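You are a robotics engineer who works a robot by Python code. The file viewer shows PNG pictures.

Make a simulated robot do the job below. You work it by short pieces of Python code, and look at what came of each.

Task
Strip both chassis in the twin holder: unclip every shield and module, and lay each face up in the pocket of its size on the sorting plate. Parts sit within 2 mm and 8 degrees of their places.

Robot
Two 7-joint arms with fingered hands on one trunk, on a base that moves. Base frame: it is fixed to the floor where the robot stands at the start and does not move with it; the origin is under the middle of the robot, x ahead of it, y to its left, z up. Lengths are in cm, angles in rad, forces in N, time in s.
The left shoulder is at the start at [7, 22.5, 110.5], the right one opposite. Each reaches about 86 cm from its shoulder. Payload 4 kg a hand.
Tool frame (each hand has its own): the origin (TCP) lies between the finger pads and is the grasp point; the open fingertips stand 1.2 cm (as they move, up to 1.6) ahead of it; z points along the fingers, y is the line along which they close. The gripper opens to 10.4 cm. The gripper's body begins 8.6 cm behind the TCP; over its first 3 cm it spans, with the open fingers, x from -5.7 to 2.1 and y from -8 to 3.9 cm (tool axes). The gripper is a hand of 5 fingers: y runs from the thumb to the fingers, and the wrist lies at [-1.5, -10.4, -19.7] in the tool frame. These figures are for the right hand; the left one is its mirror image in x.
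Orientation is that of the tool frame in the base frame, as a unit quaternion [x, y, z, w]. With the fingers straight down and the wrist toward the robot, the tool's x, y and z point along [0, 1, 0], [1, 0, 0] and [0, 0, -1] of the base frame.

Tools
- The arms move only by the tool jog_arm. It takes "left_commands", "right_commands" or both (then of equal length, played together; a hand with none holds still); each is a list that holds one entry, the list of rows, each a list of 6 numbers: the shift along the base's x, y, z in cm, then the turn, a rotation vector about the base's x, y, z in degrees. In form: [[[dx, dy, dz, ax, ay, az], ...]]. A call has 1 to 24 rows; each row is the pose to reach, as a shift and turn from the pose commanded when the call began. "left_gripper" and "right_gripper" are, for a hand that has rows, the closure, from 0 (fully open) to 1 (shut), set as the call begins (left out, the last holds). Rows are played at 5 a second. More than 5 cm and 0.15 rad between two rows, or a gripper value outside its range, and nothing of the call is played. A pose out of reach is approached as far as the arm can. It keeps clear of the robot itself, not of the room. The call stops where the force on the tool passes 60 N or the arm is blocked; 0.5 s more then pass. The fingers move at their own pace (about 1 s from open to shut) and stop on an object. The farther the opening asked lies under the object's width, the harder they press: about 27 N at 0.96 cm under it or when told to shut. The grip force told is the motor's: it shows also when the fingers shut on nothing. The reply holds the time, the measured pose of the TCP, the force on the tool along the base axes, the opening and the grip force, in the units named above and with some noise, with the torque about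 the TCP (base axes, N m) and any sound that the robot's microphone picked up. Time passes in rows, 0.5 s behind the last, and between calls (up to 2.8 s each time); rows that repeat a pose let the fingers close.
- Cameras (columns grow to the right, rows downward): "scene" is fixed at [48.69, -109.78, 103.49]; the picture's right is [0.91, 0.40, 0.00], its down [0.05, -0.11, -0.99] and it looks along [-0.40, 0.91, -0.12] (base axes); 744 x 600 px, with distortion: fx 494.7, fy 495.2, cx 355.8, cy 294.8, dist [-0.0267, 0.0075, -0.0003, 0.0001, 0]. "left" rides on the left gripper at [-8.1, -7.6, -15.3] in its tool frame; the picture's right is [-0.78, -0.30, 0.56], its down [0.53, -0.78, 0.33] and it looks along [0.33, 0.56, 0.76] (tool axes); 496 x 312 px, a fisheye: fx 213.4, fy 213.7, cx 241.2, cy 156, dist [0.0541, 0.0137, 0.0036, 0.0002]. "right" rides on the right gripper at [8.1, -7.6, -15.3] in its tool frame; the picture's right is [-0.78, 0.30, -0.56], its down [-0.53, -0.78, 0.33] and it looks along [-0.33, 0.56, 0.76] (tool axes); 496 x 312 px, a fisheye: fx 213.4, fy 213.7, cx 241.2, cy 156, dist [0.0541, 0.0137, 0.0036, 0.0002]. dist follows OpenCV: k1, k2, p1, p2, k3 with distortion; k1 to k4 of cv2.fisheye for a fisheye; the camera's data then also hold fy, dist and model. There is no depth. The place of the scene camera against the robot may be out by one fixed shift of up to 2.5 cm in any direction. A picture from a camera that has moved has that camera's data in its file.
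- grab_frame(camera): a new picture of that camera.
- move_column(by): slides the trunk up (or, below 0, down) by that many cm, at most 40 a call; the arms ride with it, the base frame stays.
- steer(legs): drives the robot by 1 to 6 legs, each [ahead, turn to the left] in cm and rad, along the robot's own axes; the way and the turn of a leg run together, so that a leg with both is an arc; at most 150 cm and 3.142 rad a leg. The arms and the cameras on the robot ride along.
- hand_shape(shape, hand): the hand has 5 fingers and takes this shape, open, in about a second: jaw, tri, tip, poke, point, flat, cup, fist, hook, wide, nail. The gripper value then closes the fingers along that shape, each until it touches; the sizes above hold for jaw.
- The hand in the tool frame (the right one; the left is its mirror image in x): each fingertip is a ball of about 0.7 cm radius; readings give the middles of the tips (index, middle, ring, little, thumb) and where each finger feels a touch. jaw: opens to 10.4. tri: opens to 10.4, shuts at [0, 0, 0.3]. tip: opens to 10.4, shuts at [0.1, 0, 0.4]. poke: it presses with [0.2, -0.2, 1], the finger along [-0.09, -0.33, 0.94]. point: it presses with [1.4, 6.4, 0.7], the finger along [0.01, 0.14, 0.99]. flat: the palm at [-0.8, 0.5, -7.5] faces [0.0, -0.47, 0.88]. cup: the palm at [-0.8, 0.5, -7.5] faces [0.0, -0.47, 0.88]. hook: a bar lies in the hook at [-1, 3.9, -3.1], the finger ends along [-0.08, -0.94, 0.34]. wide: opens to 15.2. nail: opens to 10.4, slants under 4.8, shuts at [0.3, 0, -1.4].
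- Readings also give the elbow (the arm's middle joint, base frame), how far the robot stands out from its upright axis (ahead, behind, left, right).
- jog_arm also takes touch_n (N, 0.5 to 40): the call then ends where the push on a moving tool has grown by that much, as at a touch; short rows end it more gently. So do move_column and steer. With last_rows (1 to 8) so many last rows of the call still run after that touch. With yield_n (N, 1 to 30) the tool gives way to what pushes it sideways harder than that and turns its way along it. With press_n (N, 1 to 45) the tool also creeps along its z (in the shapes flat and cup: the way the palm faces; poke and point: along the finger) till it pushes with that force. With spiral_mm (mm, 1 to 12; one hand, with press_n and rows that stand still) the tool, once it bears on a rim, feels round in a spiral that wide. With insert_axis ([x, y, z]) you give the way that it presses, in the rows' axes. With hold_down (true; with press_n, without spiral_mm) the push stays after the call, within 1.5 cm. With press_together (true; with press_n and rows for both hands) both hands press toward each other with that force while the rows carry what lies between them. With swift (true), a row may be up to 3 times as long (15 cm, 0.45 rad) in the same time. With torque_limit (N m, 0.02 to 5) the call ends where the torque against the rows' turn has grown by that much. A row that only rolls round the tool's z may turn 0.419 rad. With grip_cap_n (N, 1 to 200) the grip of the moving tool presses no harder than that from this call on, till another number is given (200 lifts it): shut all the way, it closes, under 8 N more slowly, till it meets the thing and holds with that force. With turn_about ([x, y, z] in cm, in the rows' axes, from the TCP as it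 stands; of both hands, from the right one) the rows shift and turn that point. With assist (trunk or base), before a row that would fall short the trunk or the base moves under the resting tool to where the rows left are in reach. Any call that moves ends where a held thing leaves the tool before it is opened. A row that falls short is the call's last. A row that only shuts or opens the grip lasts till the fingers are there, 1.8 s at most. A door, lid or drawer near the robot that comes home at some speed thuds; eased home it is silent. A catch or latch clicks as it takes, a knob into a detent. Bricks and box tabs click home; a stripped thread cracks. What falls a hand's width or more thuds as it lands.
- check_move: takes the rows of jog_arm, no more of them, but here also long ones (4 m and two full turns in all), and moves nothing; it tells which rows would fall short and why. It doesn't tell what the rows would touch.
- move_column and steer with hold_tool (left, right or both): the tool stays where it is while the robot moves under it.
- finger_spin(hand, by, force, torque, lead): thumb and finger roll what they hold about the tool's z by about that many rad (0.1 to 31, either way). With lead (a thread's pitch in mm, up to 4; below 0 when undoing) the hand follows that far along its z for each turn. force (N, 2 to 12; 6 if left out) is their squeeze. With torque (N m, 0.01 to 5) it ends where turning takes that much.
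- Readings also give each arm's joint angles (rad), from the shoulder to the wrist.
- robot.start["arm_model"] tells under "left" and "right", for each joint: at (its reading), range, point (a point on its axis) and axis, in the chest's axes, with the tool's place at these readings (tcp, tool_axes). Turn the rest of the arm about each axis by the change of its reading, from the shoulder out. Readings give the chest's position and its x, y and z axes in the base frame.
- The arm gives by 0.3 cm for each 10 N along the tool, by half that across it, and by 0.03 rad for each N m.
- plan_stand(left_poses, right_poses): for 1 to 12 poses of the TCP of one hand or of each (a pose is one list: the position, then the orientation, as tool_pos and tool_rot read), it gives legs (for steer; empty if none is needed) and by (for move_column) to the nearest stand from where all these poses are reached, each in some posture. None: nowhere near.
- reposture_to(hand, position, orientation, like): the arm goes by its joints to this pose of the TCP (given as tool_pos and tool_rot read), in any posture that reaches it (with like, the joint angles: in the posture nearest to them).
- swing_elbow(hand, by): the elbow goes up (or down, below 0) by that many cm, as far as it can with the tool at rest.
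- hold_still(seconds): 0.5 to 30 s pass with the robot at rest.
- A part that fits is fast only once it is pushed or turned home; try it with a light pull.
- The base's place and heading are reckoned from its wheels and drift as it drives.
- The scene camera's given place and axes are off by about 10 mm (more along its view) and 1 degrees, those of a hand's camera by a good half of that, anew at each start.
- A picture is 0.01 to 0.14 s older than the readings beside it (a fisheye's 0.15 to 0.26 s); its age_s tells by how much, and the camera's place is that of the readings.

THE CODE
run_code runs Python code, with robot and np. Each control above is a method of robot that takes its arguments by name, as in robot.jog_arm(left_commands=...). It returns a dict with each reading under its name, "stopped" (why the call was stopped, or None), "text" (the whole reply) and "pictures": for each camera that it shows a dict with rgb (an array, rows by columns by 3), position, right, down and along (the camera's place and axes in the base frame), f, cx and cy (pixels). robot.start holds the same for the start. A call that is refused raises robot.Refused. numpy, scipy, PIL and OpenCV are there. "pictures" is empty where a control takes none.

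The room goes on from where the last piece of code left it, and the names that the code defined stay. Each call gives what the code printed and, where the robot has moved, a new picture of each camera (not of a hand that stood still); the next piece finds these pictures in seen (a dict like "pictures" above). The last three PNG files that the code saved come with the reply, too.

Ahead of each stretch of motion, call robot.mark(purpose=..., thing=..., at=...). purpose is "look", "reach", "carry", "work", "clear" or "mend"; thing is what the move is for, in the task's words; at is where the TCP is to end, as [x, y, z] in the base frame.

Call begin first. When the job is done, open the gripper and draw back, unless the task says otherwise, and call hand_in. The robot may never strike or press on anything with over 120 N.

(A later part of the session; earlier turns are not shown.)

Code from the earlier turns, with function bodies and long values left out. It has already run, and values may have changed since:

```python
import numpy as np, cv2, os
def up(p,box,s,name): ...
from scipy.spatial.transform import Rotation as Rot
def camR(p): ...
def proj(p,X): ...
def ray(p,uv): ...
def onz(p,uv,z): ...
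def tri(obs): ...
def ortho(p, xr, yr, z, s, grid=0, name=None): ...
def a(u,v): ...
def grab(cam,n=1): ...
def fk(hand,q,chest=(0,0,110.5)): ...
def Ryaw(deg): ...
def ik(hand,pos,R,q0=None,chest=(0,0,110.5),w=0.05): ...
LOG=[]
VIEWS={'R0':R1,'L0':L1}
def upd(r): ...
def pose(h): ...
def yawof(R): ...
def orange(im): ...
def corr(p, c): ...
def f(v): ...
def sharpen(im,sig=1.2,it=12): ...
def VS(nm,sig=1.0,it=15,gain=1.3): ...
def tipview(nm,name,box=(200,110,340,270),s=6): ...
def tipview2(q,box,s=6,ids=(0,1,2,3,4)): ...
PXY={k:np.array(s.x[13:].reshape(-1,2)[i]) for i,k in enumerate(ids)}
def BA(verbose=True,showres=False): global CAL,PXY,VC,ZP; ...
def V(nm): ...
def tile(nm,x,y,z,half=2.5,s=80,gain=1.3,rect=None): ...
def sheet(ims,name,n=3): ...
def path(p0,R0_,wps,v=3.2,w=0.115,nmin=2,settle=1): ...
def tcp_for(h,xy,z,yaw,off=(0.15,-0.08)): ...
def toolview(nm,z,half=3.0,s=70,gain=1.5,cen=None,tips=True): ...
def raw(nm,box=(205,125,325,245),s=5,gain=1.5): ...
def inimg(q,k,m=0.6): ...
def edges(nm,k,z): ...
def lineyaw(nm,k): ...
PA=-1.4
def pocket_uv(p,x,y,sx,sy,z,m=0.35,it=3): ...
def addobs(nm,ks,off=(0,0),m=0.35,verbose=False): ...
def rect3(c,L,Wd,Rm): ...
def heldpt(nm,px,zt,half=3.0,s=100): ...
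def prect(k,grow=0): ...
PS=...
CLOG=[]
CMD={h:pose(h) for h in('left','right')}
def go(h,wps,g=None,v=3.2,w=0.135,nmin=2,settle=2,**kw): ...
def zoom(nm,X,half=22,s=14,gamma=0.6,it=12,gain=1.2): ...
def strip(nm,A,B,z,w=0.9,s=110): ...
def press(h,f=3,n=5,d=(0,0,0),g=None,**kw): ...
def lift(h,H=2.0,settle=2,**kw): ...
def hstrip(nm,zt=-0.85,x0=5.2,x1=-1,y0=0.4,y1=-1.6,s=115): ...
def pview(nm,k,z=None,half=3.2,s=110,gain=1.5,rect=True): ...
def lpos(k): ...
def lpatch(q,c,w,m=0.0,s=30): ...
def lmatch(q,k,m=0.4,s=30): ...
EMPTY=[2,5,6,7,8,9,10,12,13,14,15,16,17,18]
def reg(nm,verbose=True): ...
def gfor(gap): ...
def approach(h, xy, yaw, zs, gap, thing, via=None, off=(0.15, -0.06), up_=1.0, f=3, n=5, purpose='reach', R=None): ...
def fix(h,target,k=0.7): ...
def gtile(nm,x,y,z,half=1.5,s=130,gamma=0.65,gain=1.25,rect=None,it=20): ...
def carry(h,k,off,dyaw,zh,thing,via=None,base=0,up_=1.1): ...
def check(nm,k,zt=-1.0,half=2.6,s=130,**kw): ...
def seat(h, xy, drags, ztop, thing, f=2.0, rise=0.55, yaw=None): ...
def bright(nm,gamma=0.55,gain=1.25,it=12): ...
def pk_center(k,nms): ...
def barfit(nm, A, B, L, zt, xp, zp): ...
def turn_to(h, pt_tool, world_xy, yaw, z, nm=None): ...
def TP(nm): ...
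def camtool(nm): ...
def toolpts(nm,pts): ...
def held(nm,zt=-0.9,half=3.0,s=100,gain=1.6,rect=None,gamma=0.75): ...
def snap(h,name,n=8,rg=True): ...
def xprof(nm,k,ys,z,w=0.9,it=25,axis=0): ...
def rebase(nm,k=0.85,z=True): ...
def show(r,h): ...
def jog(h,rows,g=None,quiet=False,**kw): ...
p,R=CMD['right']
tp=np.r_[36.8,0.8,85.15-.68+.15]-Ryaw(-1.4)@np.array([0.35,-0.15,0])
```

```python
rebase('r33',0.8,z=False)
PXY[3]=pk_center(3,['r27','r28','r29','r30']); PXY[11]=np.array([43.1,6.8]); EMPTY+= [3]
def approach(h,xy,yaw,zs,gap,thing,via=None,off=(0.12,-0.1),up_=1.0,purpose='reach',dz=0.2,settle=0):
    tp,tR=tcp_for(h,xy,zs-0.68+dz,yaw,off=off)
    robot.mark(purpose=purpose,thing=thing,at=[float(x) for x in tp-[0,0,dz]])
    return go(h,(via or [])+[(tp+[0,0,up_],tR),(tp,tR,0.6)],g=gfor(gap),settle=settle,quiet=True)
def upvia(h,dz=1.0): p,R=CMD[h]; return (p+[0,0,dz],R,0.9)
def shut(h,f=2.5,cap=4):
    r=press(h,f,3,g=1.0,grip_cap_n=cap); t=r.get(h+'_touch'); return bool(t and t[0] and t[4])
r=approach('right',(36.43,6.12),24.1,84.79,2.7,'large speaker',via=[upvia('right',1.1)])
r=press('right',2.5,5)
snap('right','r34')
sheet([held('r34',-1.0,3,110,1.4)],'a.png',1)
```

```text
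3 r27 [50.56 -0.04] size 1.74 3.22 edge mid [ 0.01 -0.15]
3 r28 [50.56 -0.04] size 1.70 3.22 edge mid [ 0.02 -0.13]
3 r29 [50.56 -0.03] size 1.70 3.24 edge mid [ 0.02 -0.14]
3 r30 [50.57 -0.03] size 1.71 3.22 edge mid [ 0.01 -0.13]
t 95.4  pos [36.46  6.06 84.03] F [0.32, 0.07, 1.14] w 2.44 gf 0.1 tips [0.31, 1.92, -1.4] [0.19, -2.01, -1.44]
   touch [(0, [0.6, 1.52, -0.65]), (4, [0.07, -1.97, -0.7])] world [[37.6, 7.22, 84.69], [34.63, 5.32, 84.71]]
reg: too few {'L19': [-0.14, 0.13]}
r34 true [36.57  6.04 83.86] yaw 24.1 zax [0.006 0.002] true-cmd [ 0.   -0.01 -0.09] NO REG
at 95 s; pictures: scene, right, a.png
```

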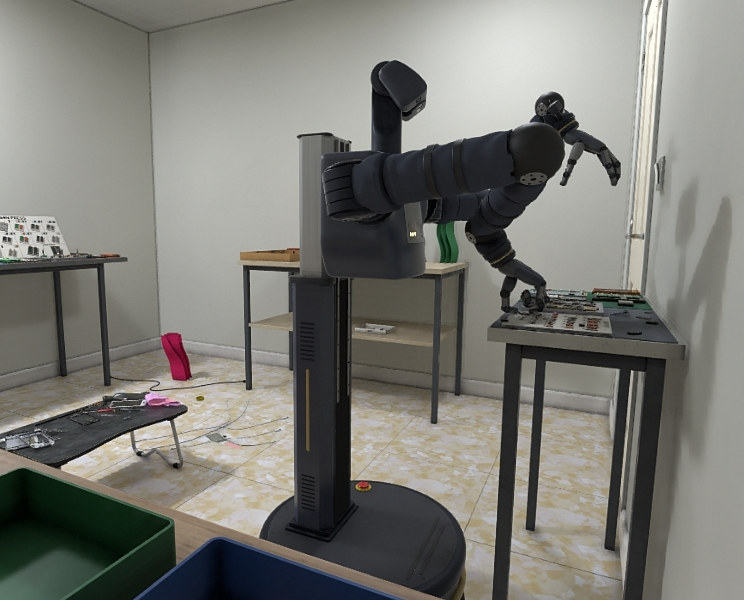

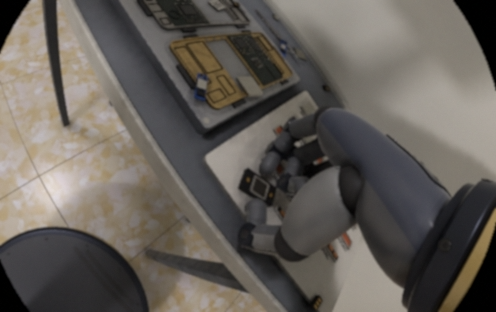

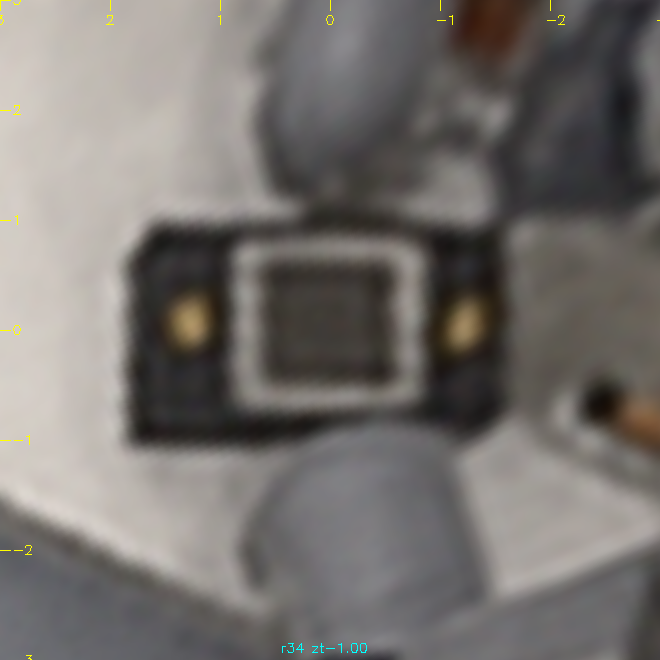

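```python
PS[3]=(1.9,3.26)
ok=shut('right'); print(ok)
if ok:
    p,R=CMD['right']
    r,tp=carry('right',3,(0.08,-0.15),0,84.6,'large speaker',via=[(p+[0,0,.6],R,.6),(p+[.5,-.2,2.2],R,1.0)])
    EMPTY.remove(3)
    snap('right','r35',10)
    sheet([held('r35',-1.1,3,110,1.5),gtile('r35',*PXY[3],TP('r35')[0][2]+1.1,2.75,120,rect=[prect(3)])],'a.png',2)
```

```text
t 96.5  pos [36.5   6.09 84.06] F [1.79, 0.37, 3.39] w 1.61 gf 4.0 tips [0.35, 1.44, -1.4] [0.25, -1.57, -1.67]
   touch [(0, [0.46, 1.1, -0.89]), (4, [0.17, -1.0, -1.2])] world [[37.31, 6.96, 84.96], [35.51, 5.84, 85.25]]
True
t 99.0  pos [50.6  -0.16 84.62] F [-0.24, -0.1, 0.05] w 1.53 gf 4.1 tips [0.44, 1.48, -1.4] [0.29, -1.53, -1.48]
   touch [(0, [0.09, 0.9, -0.91]), (4, [-0.14, -0.97, -0.86])] world [[51.5, -0.09, 85.53], [49.62, -0.28, 85.48]]
r35 true [50.65 -0.13 84.63] yaw -1.4 zax [ 0.003 -0.003] true-cmd [-0.06 -0.01  0.03] reg
at 99 s; pictures: scene, right, a.png
```

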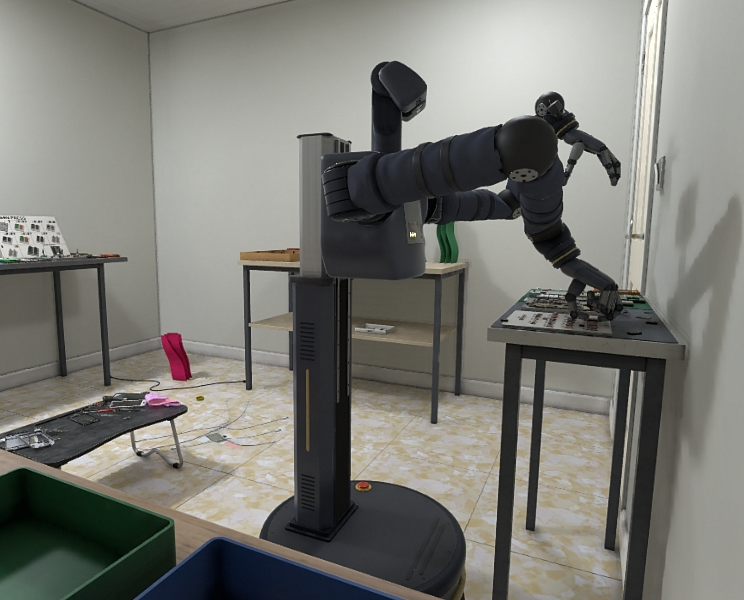

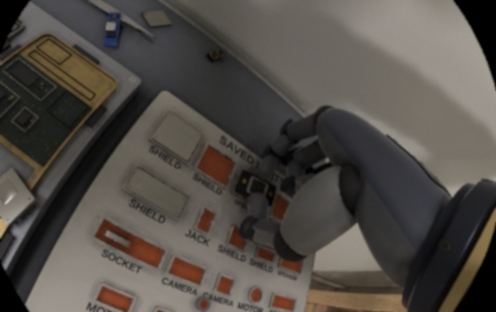

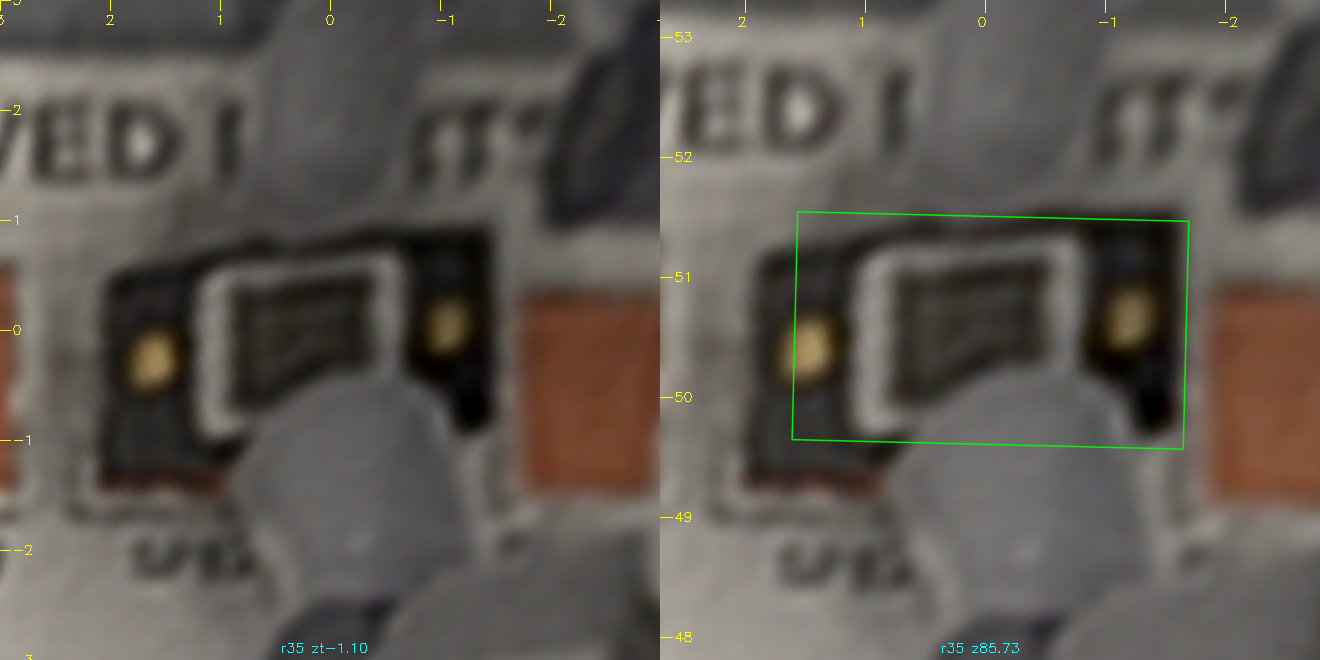

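```python
def place_row(h,nm,cen,ya,k,z,base=0,bias=(0,0)):
    pp,R=TP(nm); dy=PA+base-ya-yawof(R); R2=Rot.from_euler('z',dy,degrees=True).as_matrix()@R
    d=np.r_[PXY[k]+bias,0]-(pp+R2@np.array(cen)); d[2]=z-pp[2]; row=np.r_[d,0,0,dy]; print('row',row.round(2)); return row
def lower(h,row,f=1.5,n=5):
    jog(h,[row*[1,1,.45,1,1,1],row],quiet=True)
    return press(h,f,n)
def flat_centre(P,Q,xp=0,zbelow=0.2):
    # centre of the part once it has pivoted flat about the pinch
    d=(P-Q)/np.linalg.norm(P-Q); c=(P+Q)/2; n=np.cross(d,[0,1,0]); n*=np.sign(n[2]); c=c+n*zbelow
    return c, -np.degrees(np.arctan2(d[1],d[0]))
P_,Q_=barfit('r35',(1.6,-.27),(-1.07,.03),2.46,-1.1,0,-1.12)
c,ya=flat_centre(P_,Q_); print(c,ya)
row=place_row('right','r35',c,ya,3,84.32)
r=lower('right',row)
snap('right','r36',10)
sheet([held('r36',-1.1,3,110,1.5),gtile('r36',*PXY[3],85.25,2.75,120,rect=[prect(3)])],'a.png',2)
```

```text
ends [ 1.48 -0.14 -0.88] [-0.94 -0.08 -1.27] centre [ 0.27 -0.11 -1.08] yaw 1.4 droop 9.1
[ 0.23908532 -0.10782638 -0.87915967] 1.4081080256572645
row [ 0.01 -0.15 -0.31  0.    0.   -1.44]
t 100.9  pos [50.71 -0.37 84.36] F [-0.77, 0.07, 1.33] w 1.53 gf 4.2 tips [0.44, 1.37, -1.41] [0.29, -1.53, -1.48]
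   touch [(0, [0.03, 0.91, -0.88]), (4, [0.01, -1.05, -0.87])] world [[51.62, -0.38, 85.24], [49.66, -0.31, 85.23]]
r36 true [50.7  -0.28 84.31] yaw -2.7 zax [ 0.003 -0.003] true-cmd [-0.02 -0.   -0.01] reg
at 101 s; pictures: scene, a.png
```

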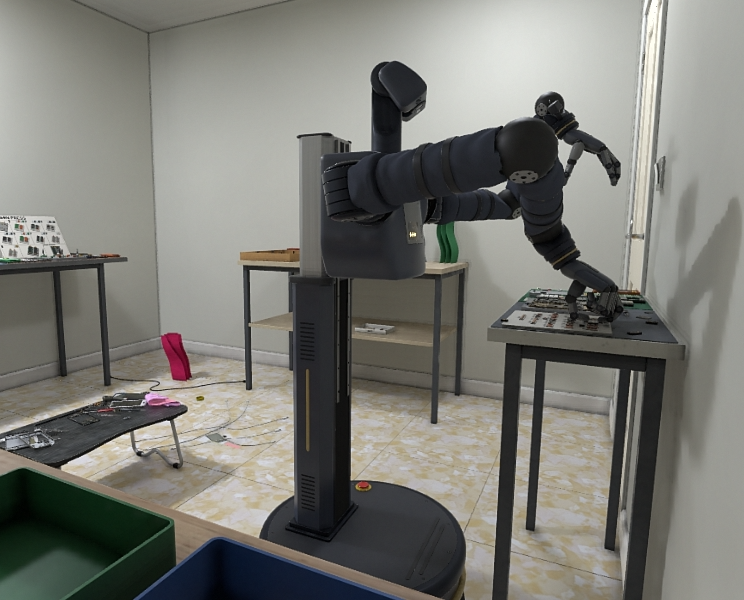

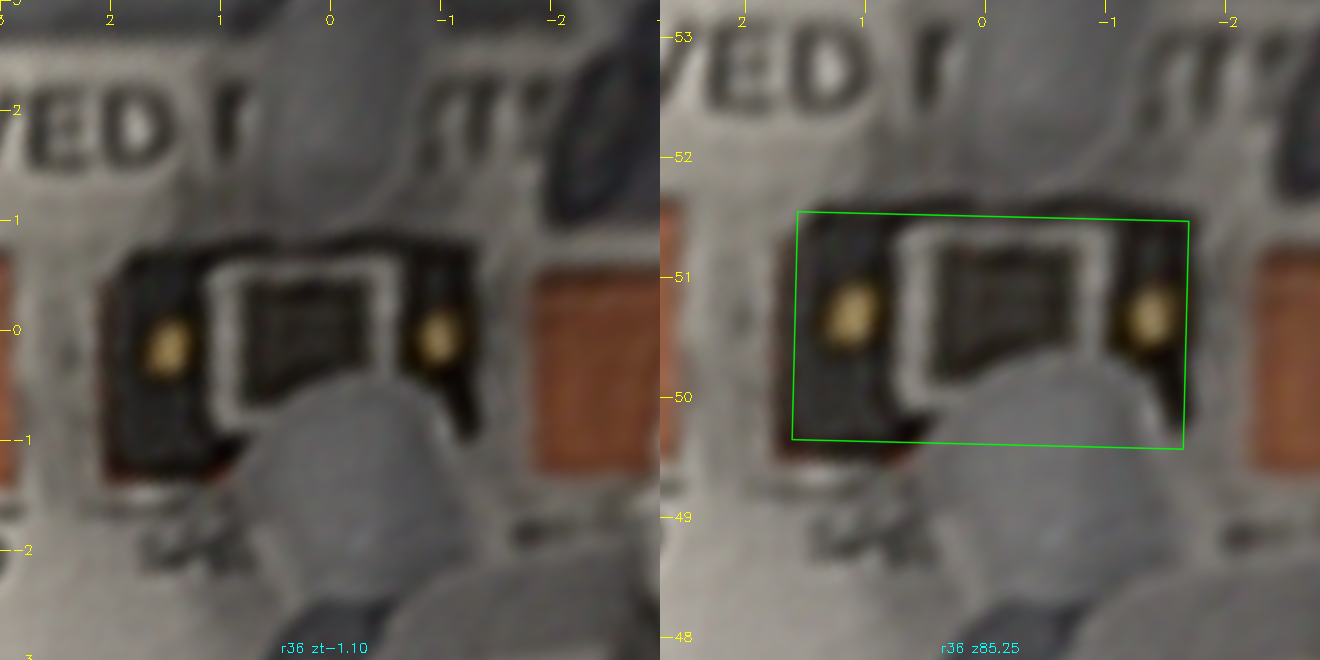

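```python
r=jog('right',[[-.05,.035,0,0,0,-.3]]+[[-.1,.07,0,0,0,-.6]]*4,press_n=1.5)
snap('right','r37',8)
robot.mark(purpose='clear',thing='large speaker',at=[50.6,-0.2,85])
r=jog('right',[[0,0,0,0,0,0]]*2,g=gfor(2.5))
snap('right','r38',8)
sheet([gtile(n,*PXY[3],85.18,2.5,120,rect=[prect(3)]) for n in('r37','r38')],'a.png',2)
```

```text
t 102.2  pos [50.61 -0.27 84.2 ] F [-0.53, 0.14, 0.86] w 1.54 gf 4.0 tips [0.44, 1.37, -1.41] [0.29, -1.53, -1.48]
   touch [(0, [0.2, 1.03, -0.77]), (4, [0.05, -0.92, -0.8])] world [[51.64, -0.12, 84.97], [49.69, -0.17, 84.99]]
r37 true [50.62 -0.26 84.25] yaw -3.1 zax [ 0.003 -0.003] true-cmd [ 0.   -0.06  0.09] reg
t 103.5  pos [50.61 -0.26 84.15] F [-0.13, -0.12, 1.42] w 2.13 gf 0.1 tips [0.42, 1.71, -1.41] [0.28, -1.86, -1.58]
r38 true [50.64 -0.27 84.15] yaw -3.2 zax [ 0.002 -0.003] true-cmd [ 0.02 -0.06 -0.01] reg
at 103 s; pictures: scene, right, a.png
```

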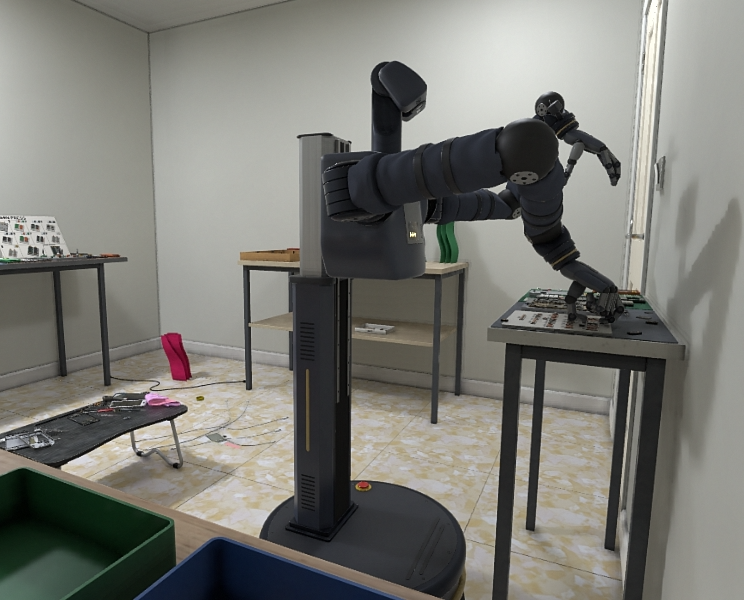

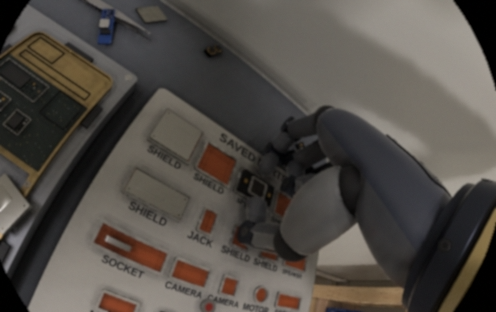

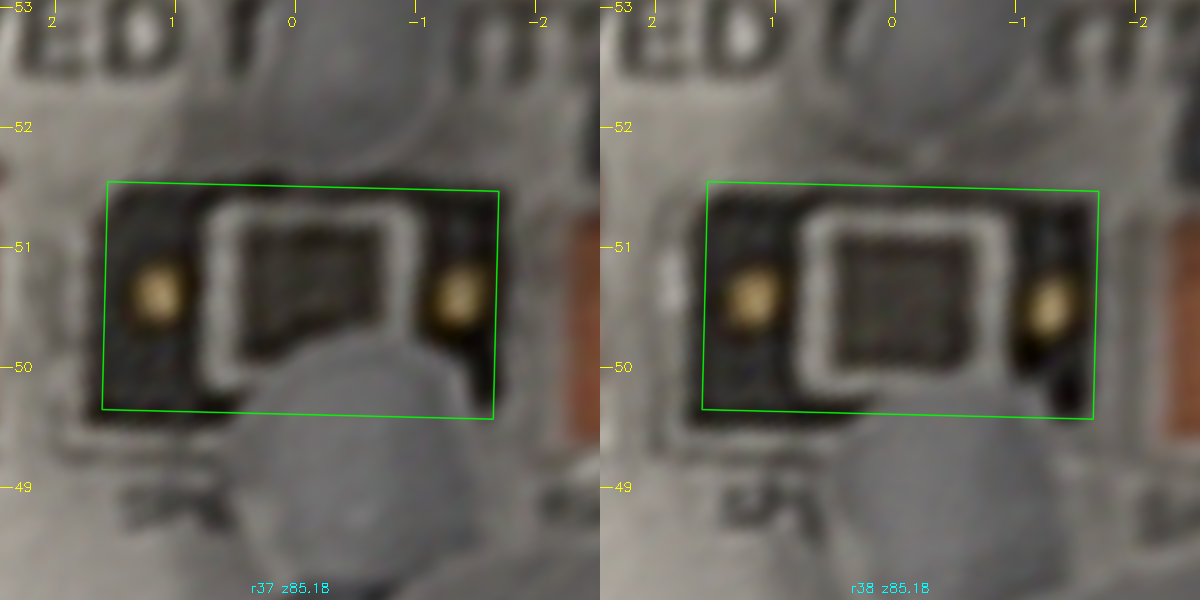

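```python
rebase('r38',0.6,z=False)
sheet([gtile(n,57.2,-5,84.7,2,95,gain=1.6) for n in('r19','r20','r1','R0','r18','r29','r26','r15')],'a.png',4)
```

```text
at 103 s; pictures: a.png
```

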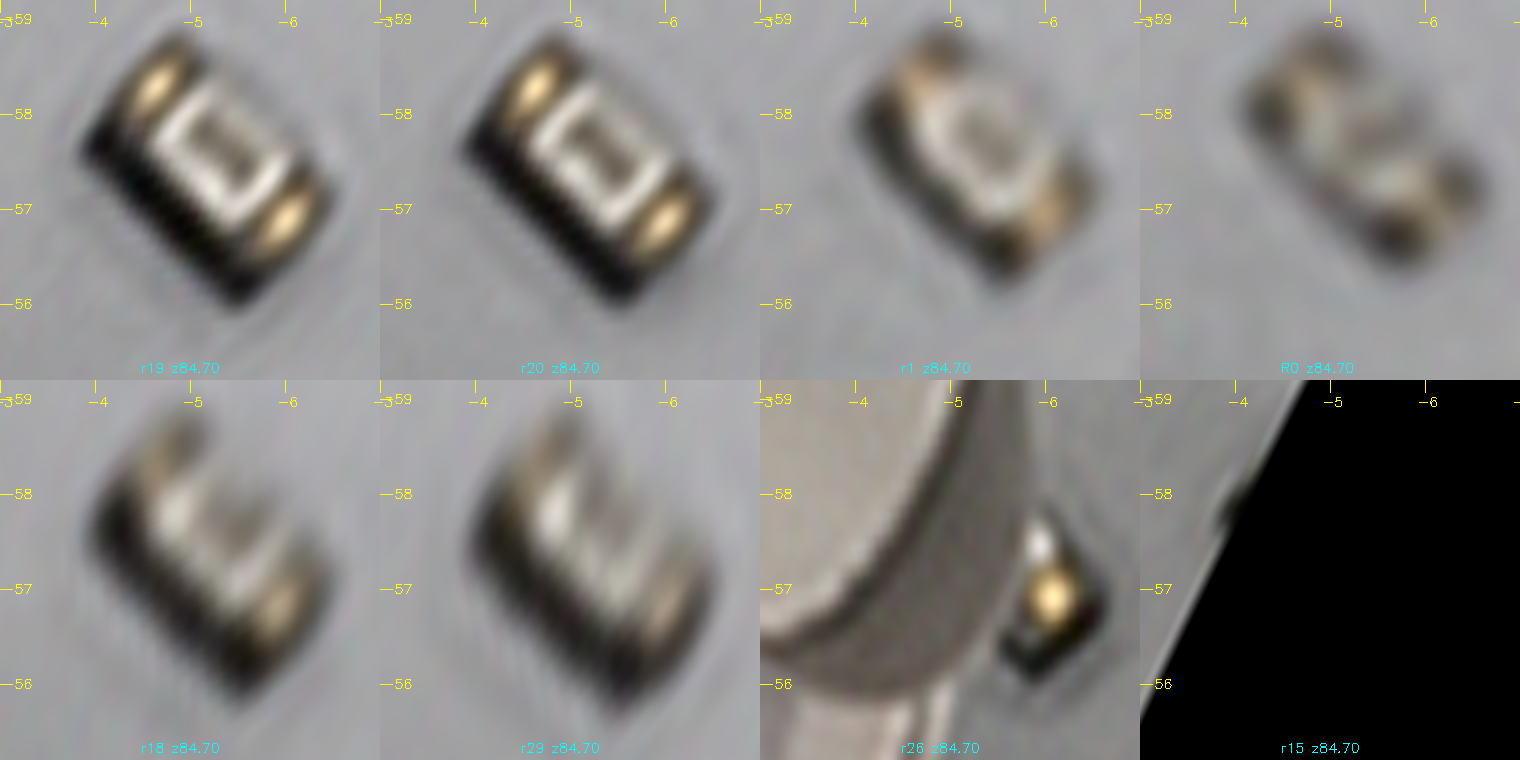

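```python
print([(l['right_tool_pos'],round(yawof(Rot.from_quat(l['right_tool_rot']).as_matrix())),l['right_gripper_width'],l['stands out'][0]) for l in LOG if l['stands out'][0]>56.2][::3])
p,R=CMD['right']
r=approach('right',(57.6,-5.35),-45.6,84.35,2.0,'small speaker',via=[upvia('right',1.3)],up_=1.6,dz=0.3)
r=press('right',2.5,7); print(r['stands out'])
snap('right','r39')
sheet([held('r39',-1.0,3,110,1.6)],'a.png',1)
```

```text
[([50.71, -3.83, 112.05], 0, 10.29, 57.4), ([51.2, 7.31, 84.29], -3, 1.87, 57.0), ([50.81, 7.3, 84.17], -2, 2.95, 57.2), ([53.19, 7.36, 84.26], -2, 2.93, 59.5), ([51.74, 9.43, 84.21], 46, 1.64, 57.9), ([52.04, 9.81, 84.4], 54, 1.24, 58.4), ([53.65, 8.66, 84.28], 57, 1.2, 60.1), ([53.53, 8.6, 85.93], 57, 0.0, 60.0), ([51.83, -0.9, 84.0], 78, 0.26, 58.4), ([50.73, -0.37, 84.38], -3, 1.52, 56.5), ([50.61, -0.26, 84.15], -3, 2.13, 56.7)]
t 107.7  pos [57.57 -5.43 83.5 ] F [-0.3, -0.03, 0.72] w 1.88 gf 0.0 tips [0.23, 1.6, -1.38] [0.18, -1.67, -1.53]
   touch [(0, [0.64, 1.42, -0.67]), (4, [0.24, -1.6, -0.71])] world [[59.02, -6.0, 84.17], [56.62, -4.12, 84.21]]
[62.4, 27.0, 57.0, 33.9]
r39 true [57.68 -5.67 83.48] yaw -45.7 zax [-0.001 -0.004] true-cmd [ 0.09 -0.17 -0.02] reg
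at 108 s; pictures: scene, right, a.png
```

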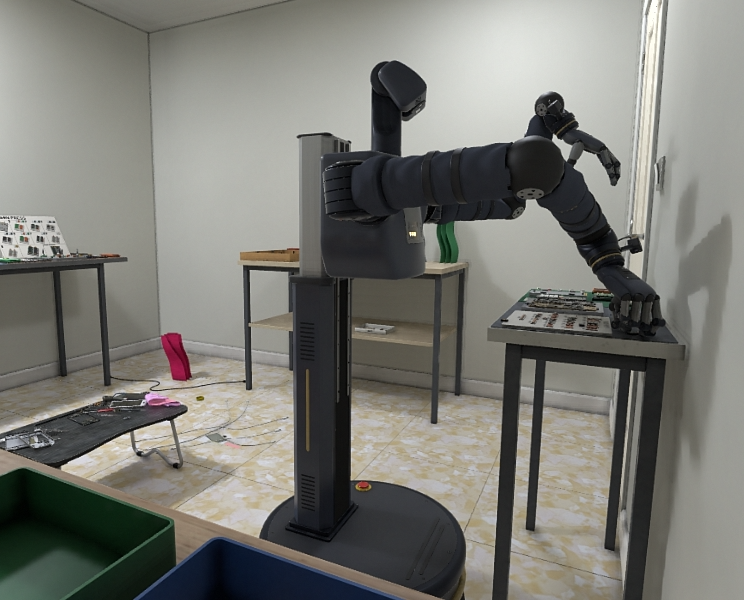

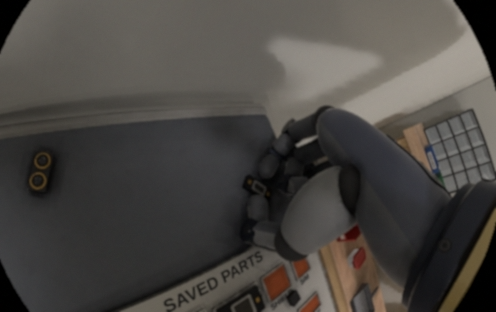

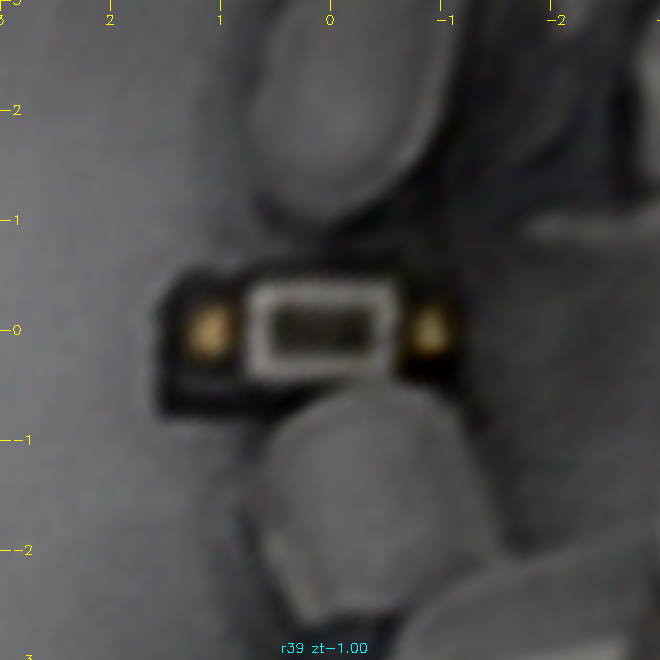

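```python
ok=shut('right'); print(ok)
if ok:
    p,R=CMD['right']
    r,tp=carry('right',10,(0.25,-0.12),1.0,84.6,'small speaker',via=[(p+[0,0,.6],R,.6),(p+[-.3,0,2.7],R,1.0)],up_=1.4)
    EMPTY.remove(10)
    snap('right','r40',10)
    sheet([held('r40',-1.1,2.5,130,1.5),gtile('r40',*PXY[10],TP('r40')[0][2]+1.1,2.5,130,rect=[prect(10)])],'a.png',2)
```

```text
t 108.8  pos [57.63 -5.62 83.49] F [0.92, -1.06, 3.26] w 0.92 gf 4.1 tips [0.28, 1.14, -1.36] [0.24, -1.39, -1.54]
   touch [(0, [0.27, 0.74, -0.88]), (4, [0.17, -0.7, -1.08])] world [[58.34, -5.96, 84.37], [57.27, -5.0, 84.57]]
True
t 111.8  pos [46.3  -6.43 84.75] F [-0.13, 0.13, -0.22] w 0.74 gf 3.9 tips [0.4, 0.99, -1.4] [0.28, -1.34, -1.51]
   touch [(0, [0.01, 0.33, -0.8]), (4, [-0.06, -0.76, -0.75])] world [[46.63, -6.44, 85.55], [45.54, -6.46, 85.5]]
r40 true [46.4  -6.28 84.71] yaw -2.3 zax [-0.003  0.004] true-cmd [-0.   -0.05  0.11] reg
at 112 s; pictures: scene, right, a.png
```

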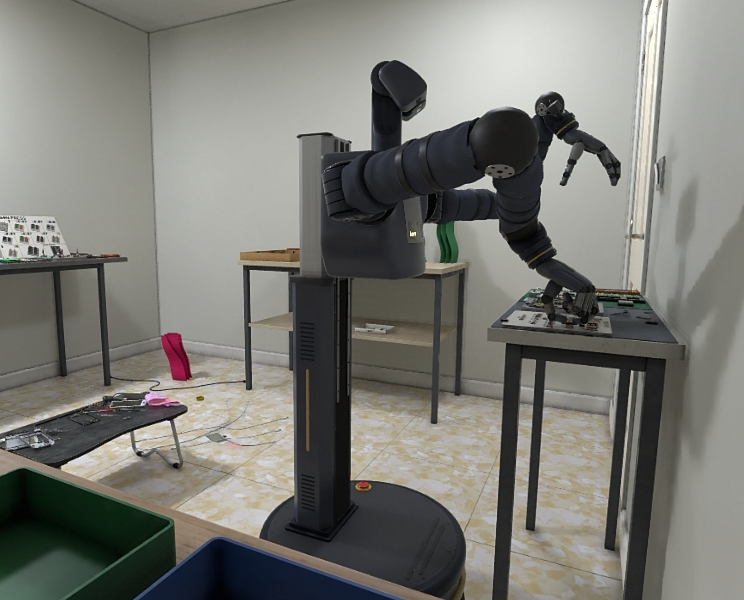

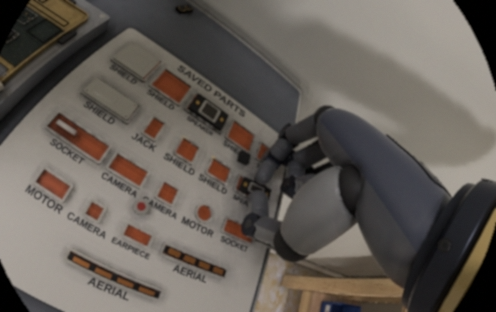

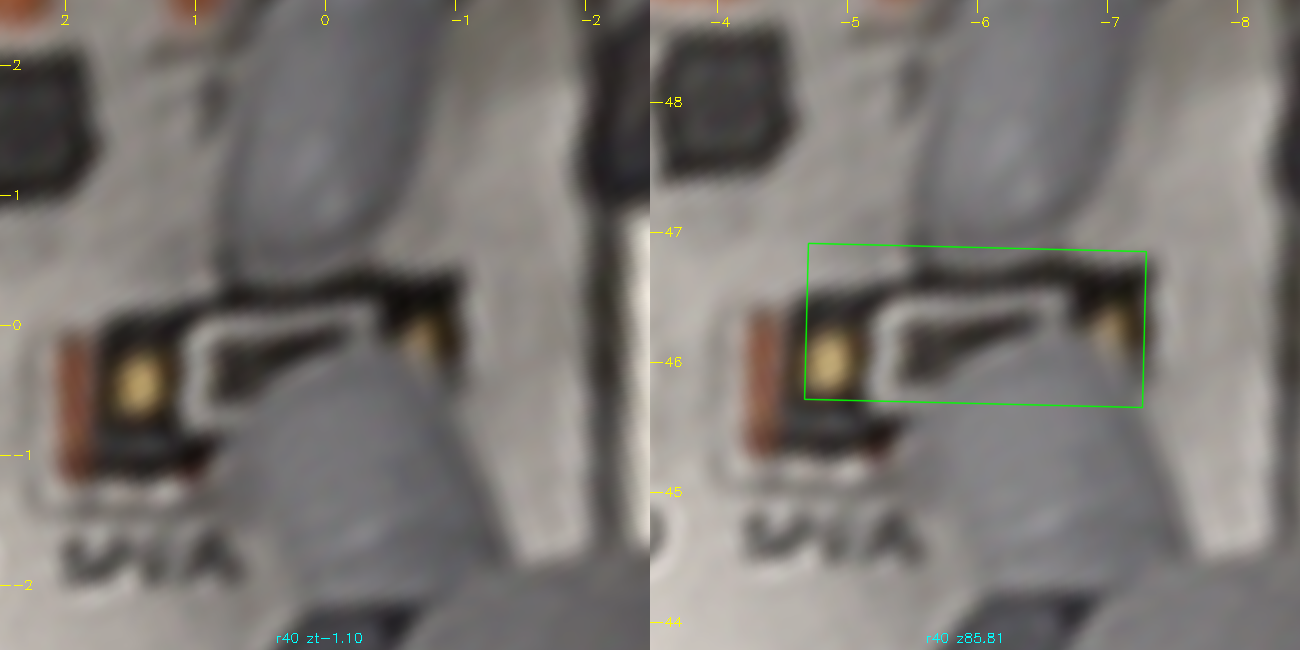

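```python
P_,Q_=barfit('r40',(1.42,-.46),(-.77,-.14),1.98,-1.1,0,-1.1)
c,ya=flat_centre(P_,Q_); print(c,ya)
row=place_row('right','r40',c,ya,10,84.33)
r=lower('right',row)
snap('right','r41',10)
sheet([held('r41',-1.1,2.5,130,1.5),gtile('r41',*PXY[10],85.3,2.5,130,rect=[prect(10)])],'a.png',2)
```

```text
ends [ 1.27 -0.29 -0.82] [-0.66 -0.23 -1.25] centre [ 0.3  -0.26 -1.03] yaw 1.9 droop 12.5
[ 0.25819492 -0.26230579 -0.83792754] 1.8605670006690147
row [ 0.14  0.03 -0.38  0.    0.   -0.95]
t 113.7  pos [46.59 -6.24 84.18] F [-0.52, 0.42, 1.18] w 0.79 gf 3.7 tips [0.4, 0.99, -1.4] [0.28, -1.34, -1.51]
   touch [(0, [0.08, 0.37, -0.78]), (4, [0.1, -0.81, -0.84])] world [[46.96, -6.18, 84.96], [45.79, -6.09, 85.02]]
r41 true [46.54 -6.22 84.26] yaw -3.3 zax [-0.002  0.007] true-cmd [ 0.01 -0.01  0.12] reg
at 114 s; pictures: scene, right, a.png
```

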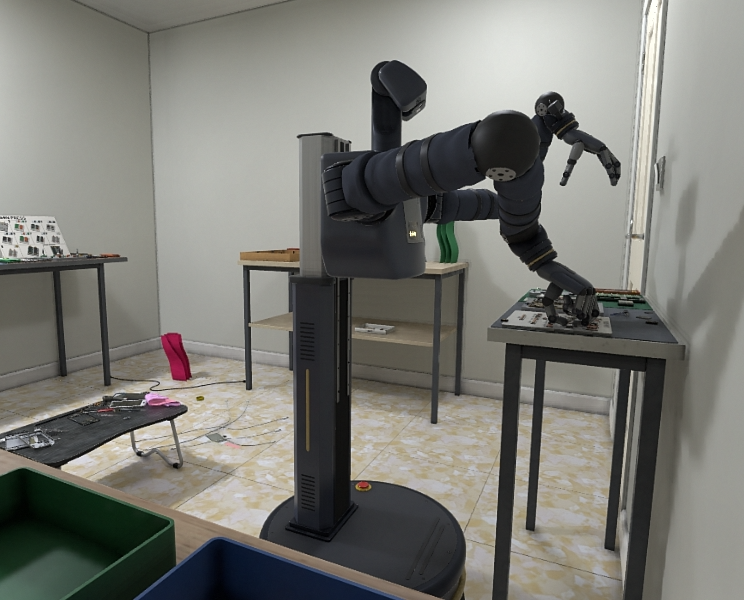

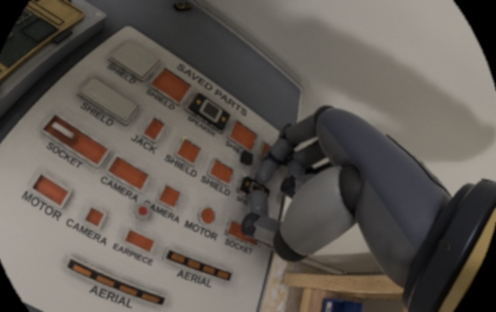

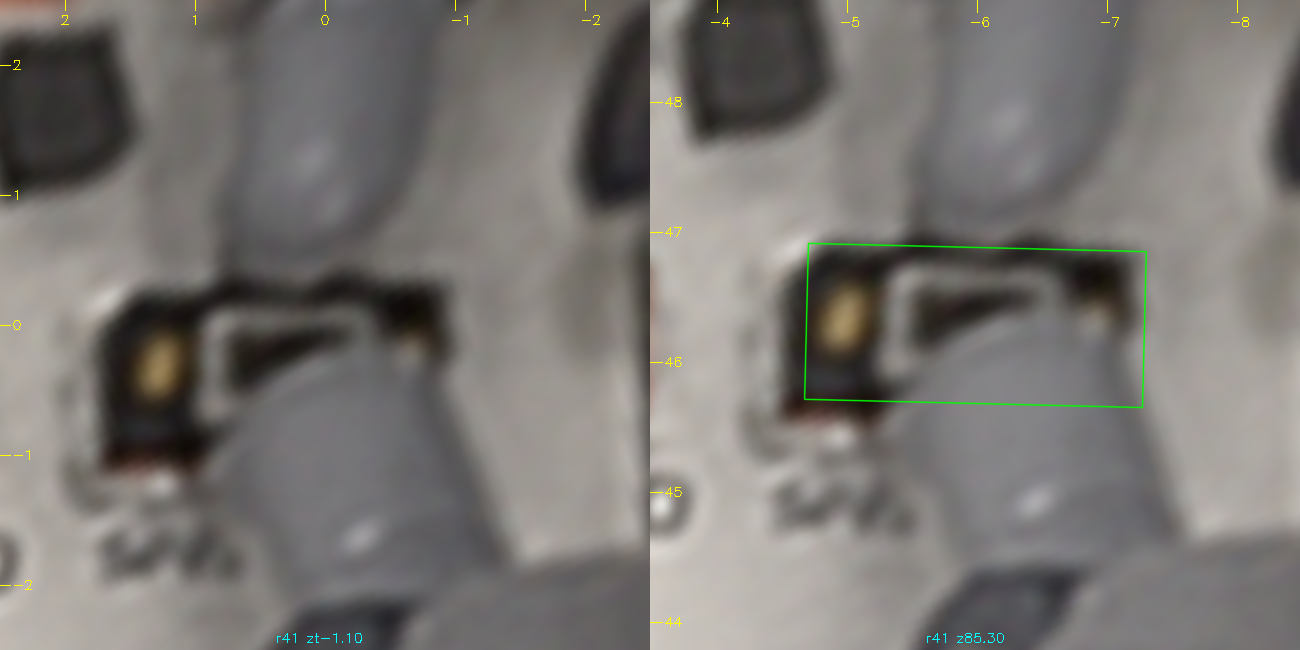

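```python
def ease_open(h,d,dyaw,gap,thing,f=1.5):
    row=np.array([d[0],d[1],0,0,0,dyaw],float)
    if np.abs(row).max()>0: jog(h,[row*.5]+[row]*4,press_n=f,quiet=True)
    robot.mark(purpose='clear',thing=thing,at=[float(x) for x in CMD[h][0]+[0,0,1]])
    return jog(h,[[0,0,0,0,0,0]]*2,g=gfor(gap))
r=ease_open('right',(-.08,-.03),-2,1.8,'small speaker')
snap('right','r42',10)
sheet([gtile('r42',*PXY[10],85.18,2.2,140,rect=[prect(10)]),gtile('r42',*PXY[3],85.18,2.2,140,rect=[prect(3)])],'a.png',2)
sheet([gtile(n,43.1,7.5,85.1,1.5,130) for n in('r42','r41','r38','r35')],'b.png',4)
```

```text
t 116.4  pos [46.47 -6.29 84.02] F [0.2, -0.13, 1.04] w 1.66 gf 0.0 tips [0.3, 1.4, -1.39] [0.26, -1.64, -1.47]
r42 true [46.51 -6.27 84.13] yaw -5.3 zax [-0.004  0.005] true-cmd [ 0.06 -0.04  0.  ] reg
at 116 s; pictures: scene, right, a.png, b.png
```

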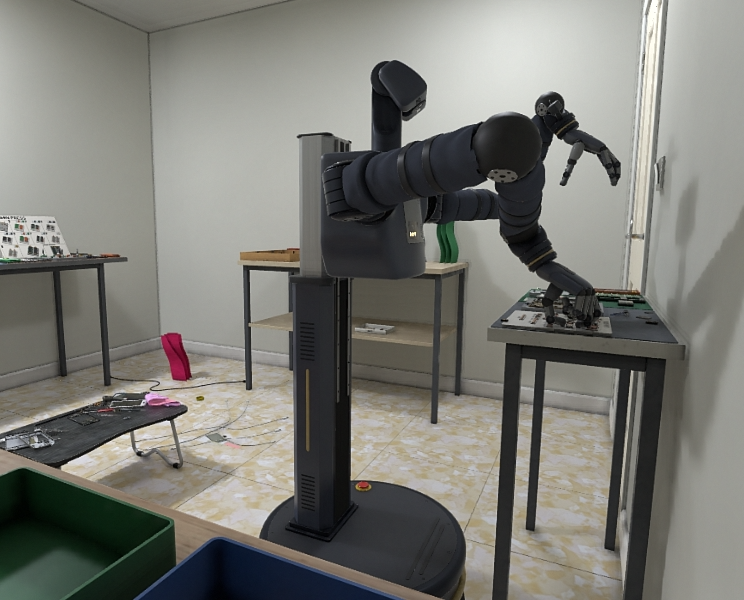

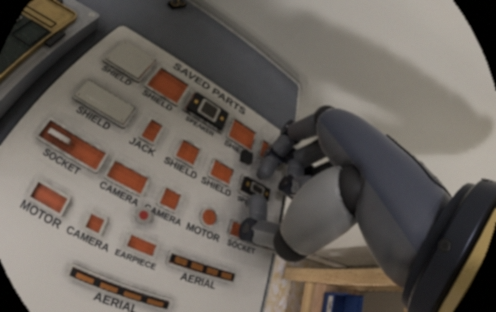

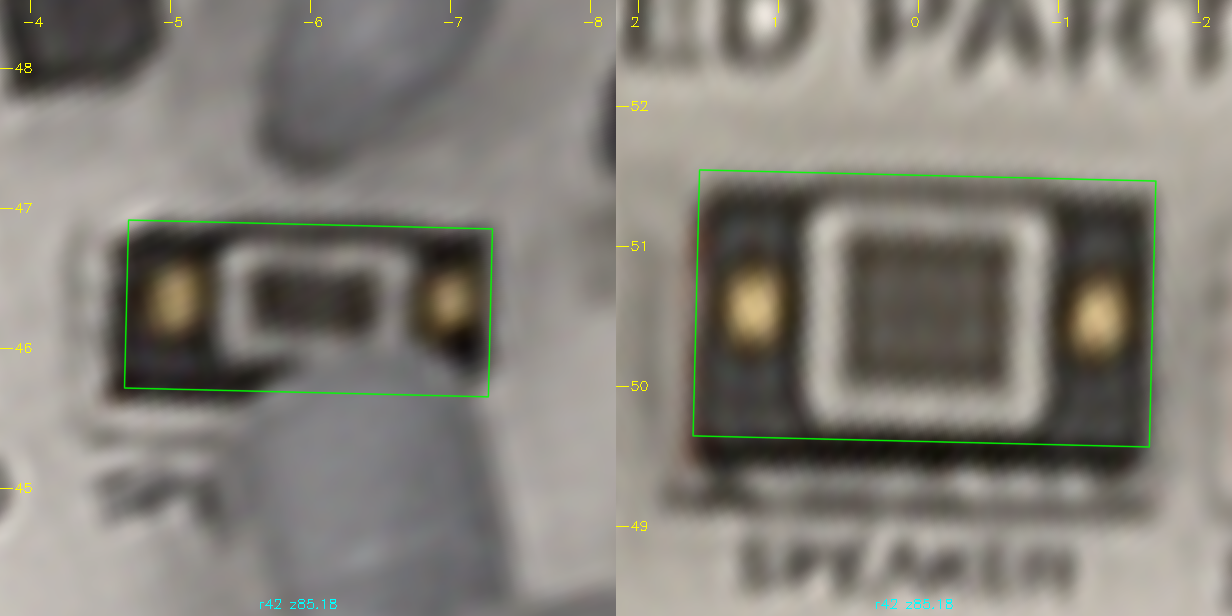

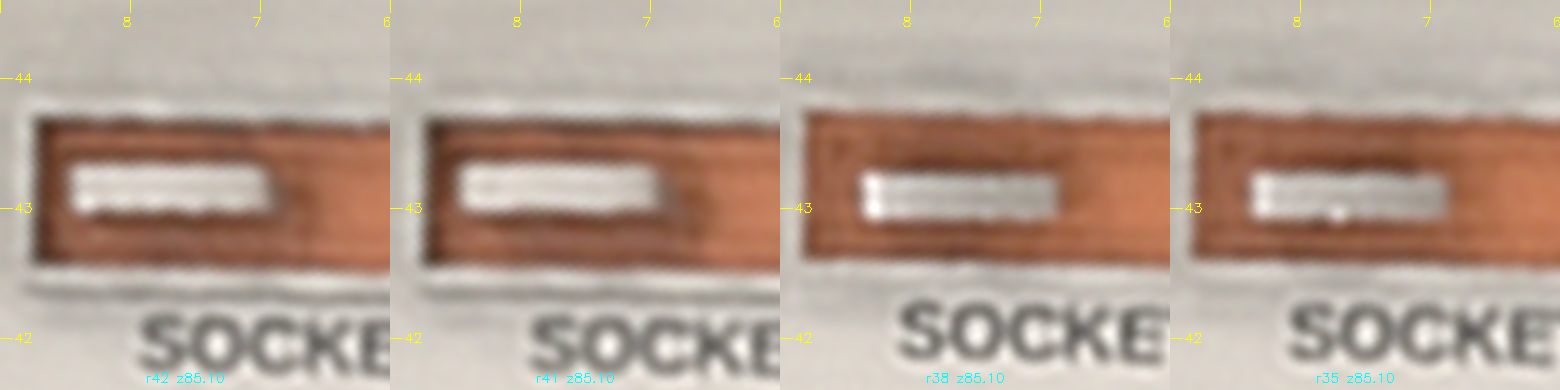

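```python
rebase('r42',0.6,z=False)
r=approach('right',(34.12,-5.58),81,84.79,1.7,'jack',via=[upvia('right',1.3)],off=(0.05,-0.12),up_=1.3,dz=0.2,settle=2)
snap('right','r43')
sheet([held('r43',-(85.2-TP('r43')[0][2]),2.5,130,1.5),gtile('r43',*PXY[10],85.18,2.5,130,rect=[prect(10)])],'a.png',2)
```

```text
r43 true [34.11 -5.48 84.29] yaw 81.0 zax [0.002 0.001] true-cmd [-0.08 -0.01 -0.02] reg
at 120 s; pictures: scene, right, a.png
```

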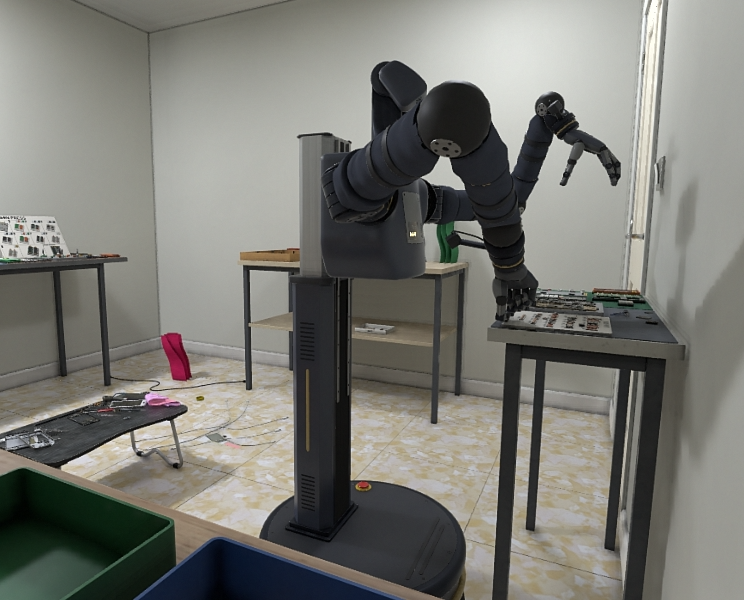

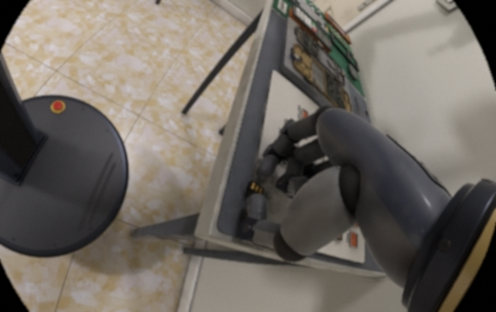

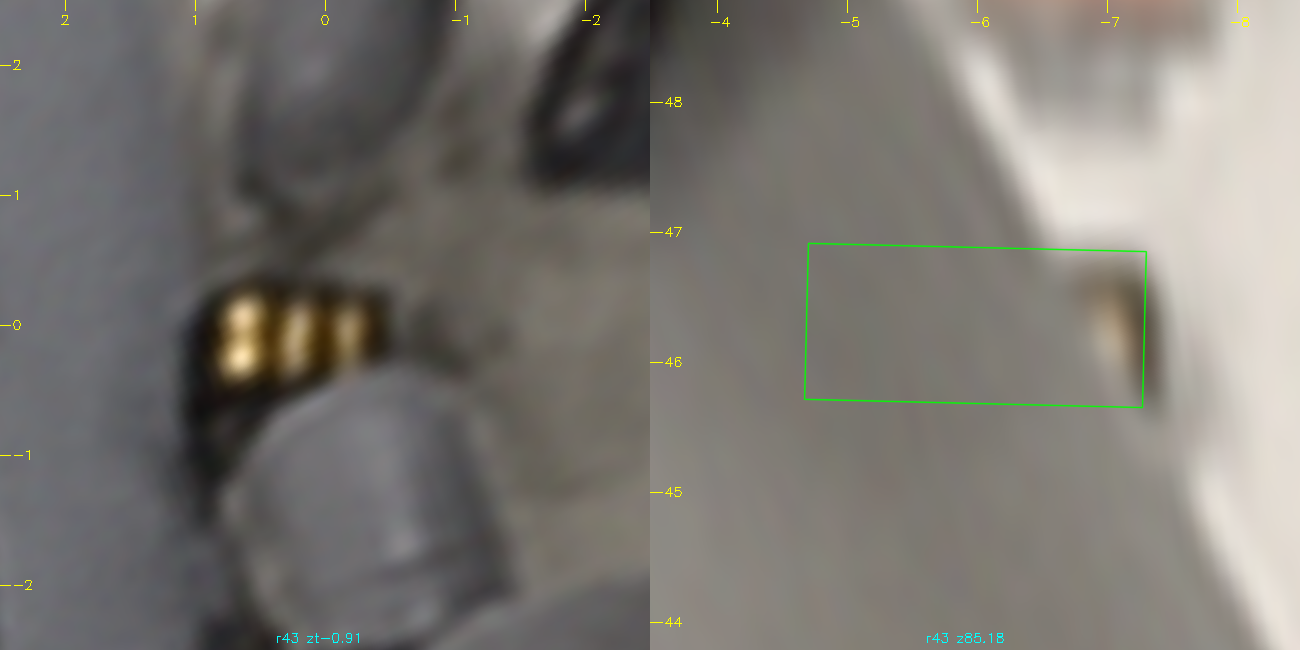

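```python
def shut_free(h,cap=4):
    r=jog(h,[[0,0,0,0,0,0]]*2,g=1.0,grip_cap_n=cap); t=r.get(h+'_touch'); return bool(t and t[0] and t[4])
r=jog('right',[[0,0,-.12,0,0,0]]*2,quiet=True)
ok=shut_free('right'); print(ok)
if ok:
    p,R=CMD['right']
    r,tp=carry('right',7,(0.22,-0.2),1.0,84.6,'jack',via=[(p+[0,0,.6],R,.6),(p+[.3,.2,2.0],R,1.0)],up_=1.4,base=90)
    EMPTY.remove(7)
    snap('right','r44',10)
    sheet([held('r44',-1.05,2,160,1.5),gtile('r44',*PXY[7],TP('r44')[0][2]+1.05,2,160,rect=[prect(7)])],'a.png',2)
```

```text
t 122.4  pos [34.22 -5.53 84.21] F [0.08, 0.12, 0.59] w 0.36 gf 3.9 tips [0.39, 0.71, -1.4] [0.22, -1.2, -1.46]
   touch [(0, [0.02, 0.24, -0.82]), (4, [-0.06, -0.6, -0.83])] world [[34.23, -5.29, 85.03], [34.18, -6.13, 85.04]]
True
t 125.1  pos [46.84  2.99 84.58] F [0.22, 0.3, -0.32] w 0.33 gf 4.5 tips [0.39, 0.71, -1.4] [0.22, -1.2, -1.46]
   touch [(0, [-0.11, 0.13, -0.8]), (4, [-0.08, -0.74, -0.8])] world [[46.96, 3.11, 85.38], [46.89, 2.24, 85.38]]
r44 true [46.77  2.98 84.7 ] yaw 87.5 zax [-0.001  0.004] true-cmd [-0.04 -0.14  0.1 ] reg
at 125 s; pictures: scene, right, a.png
```

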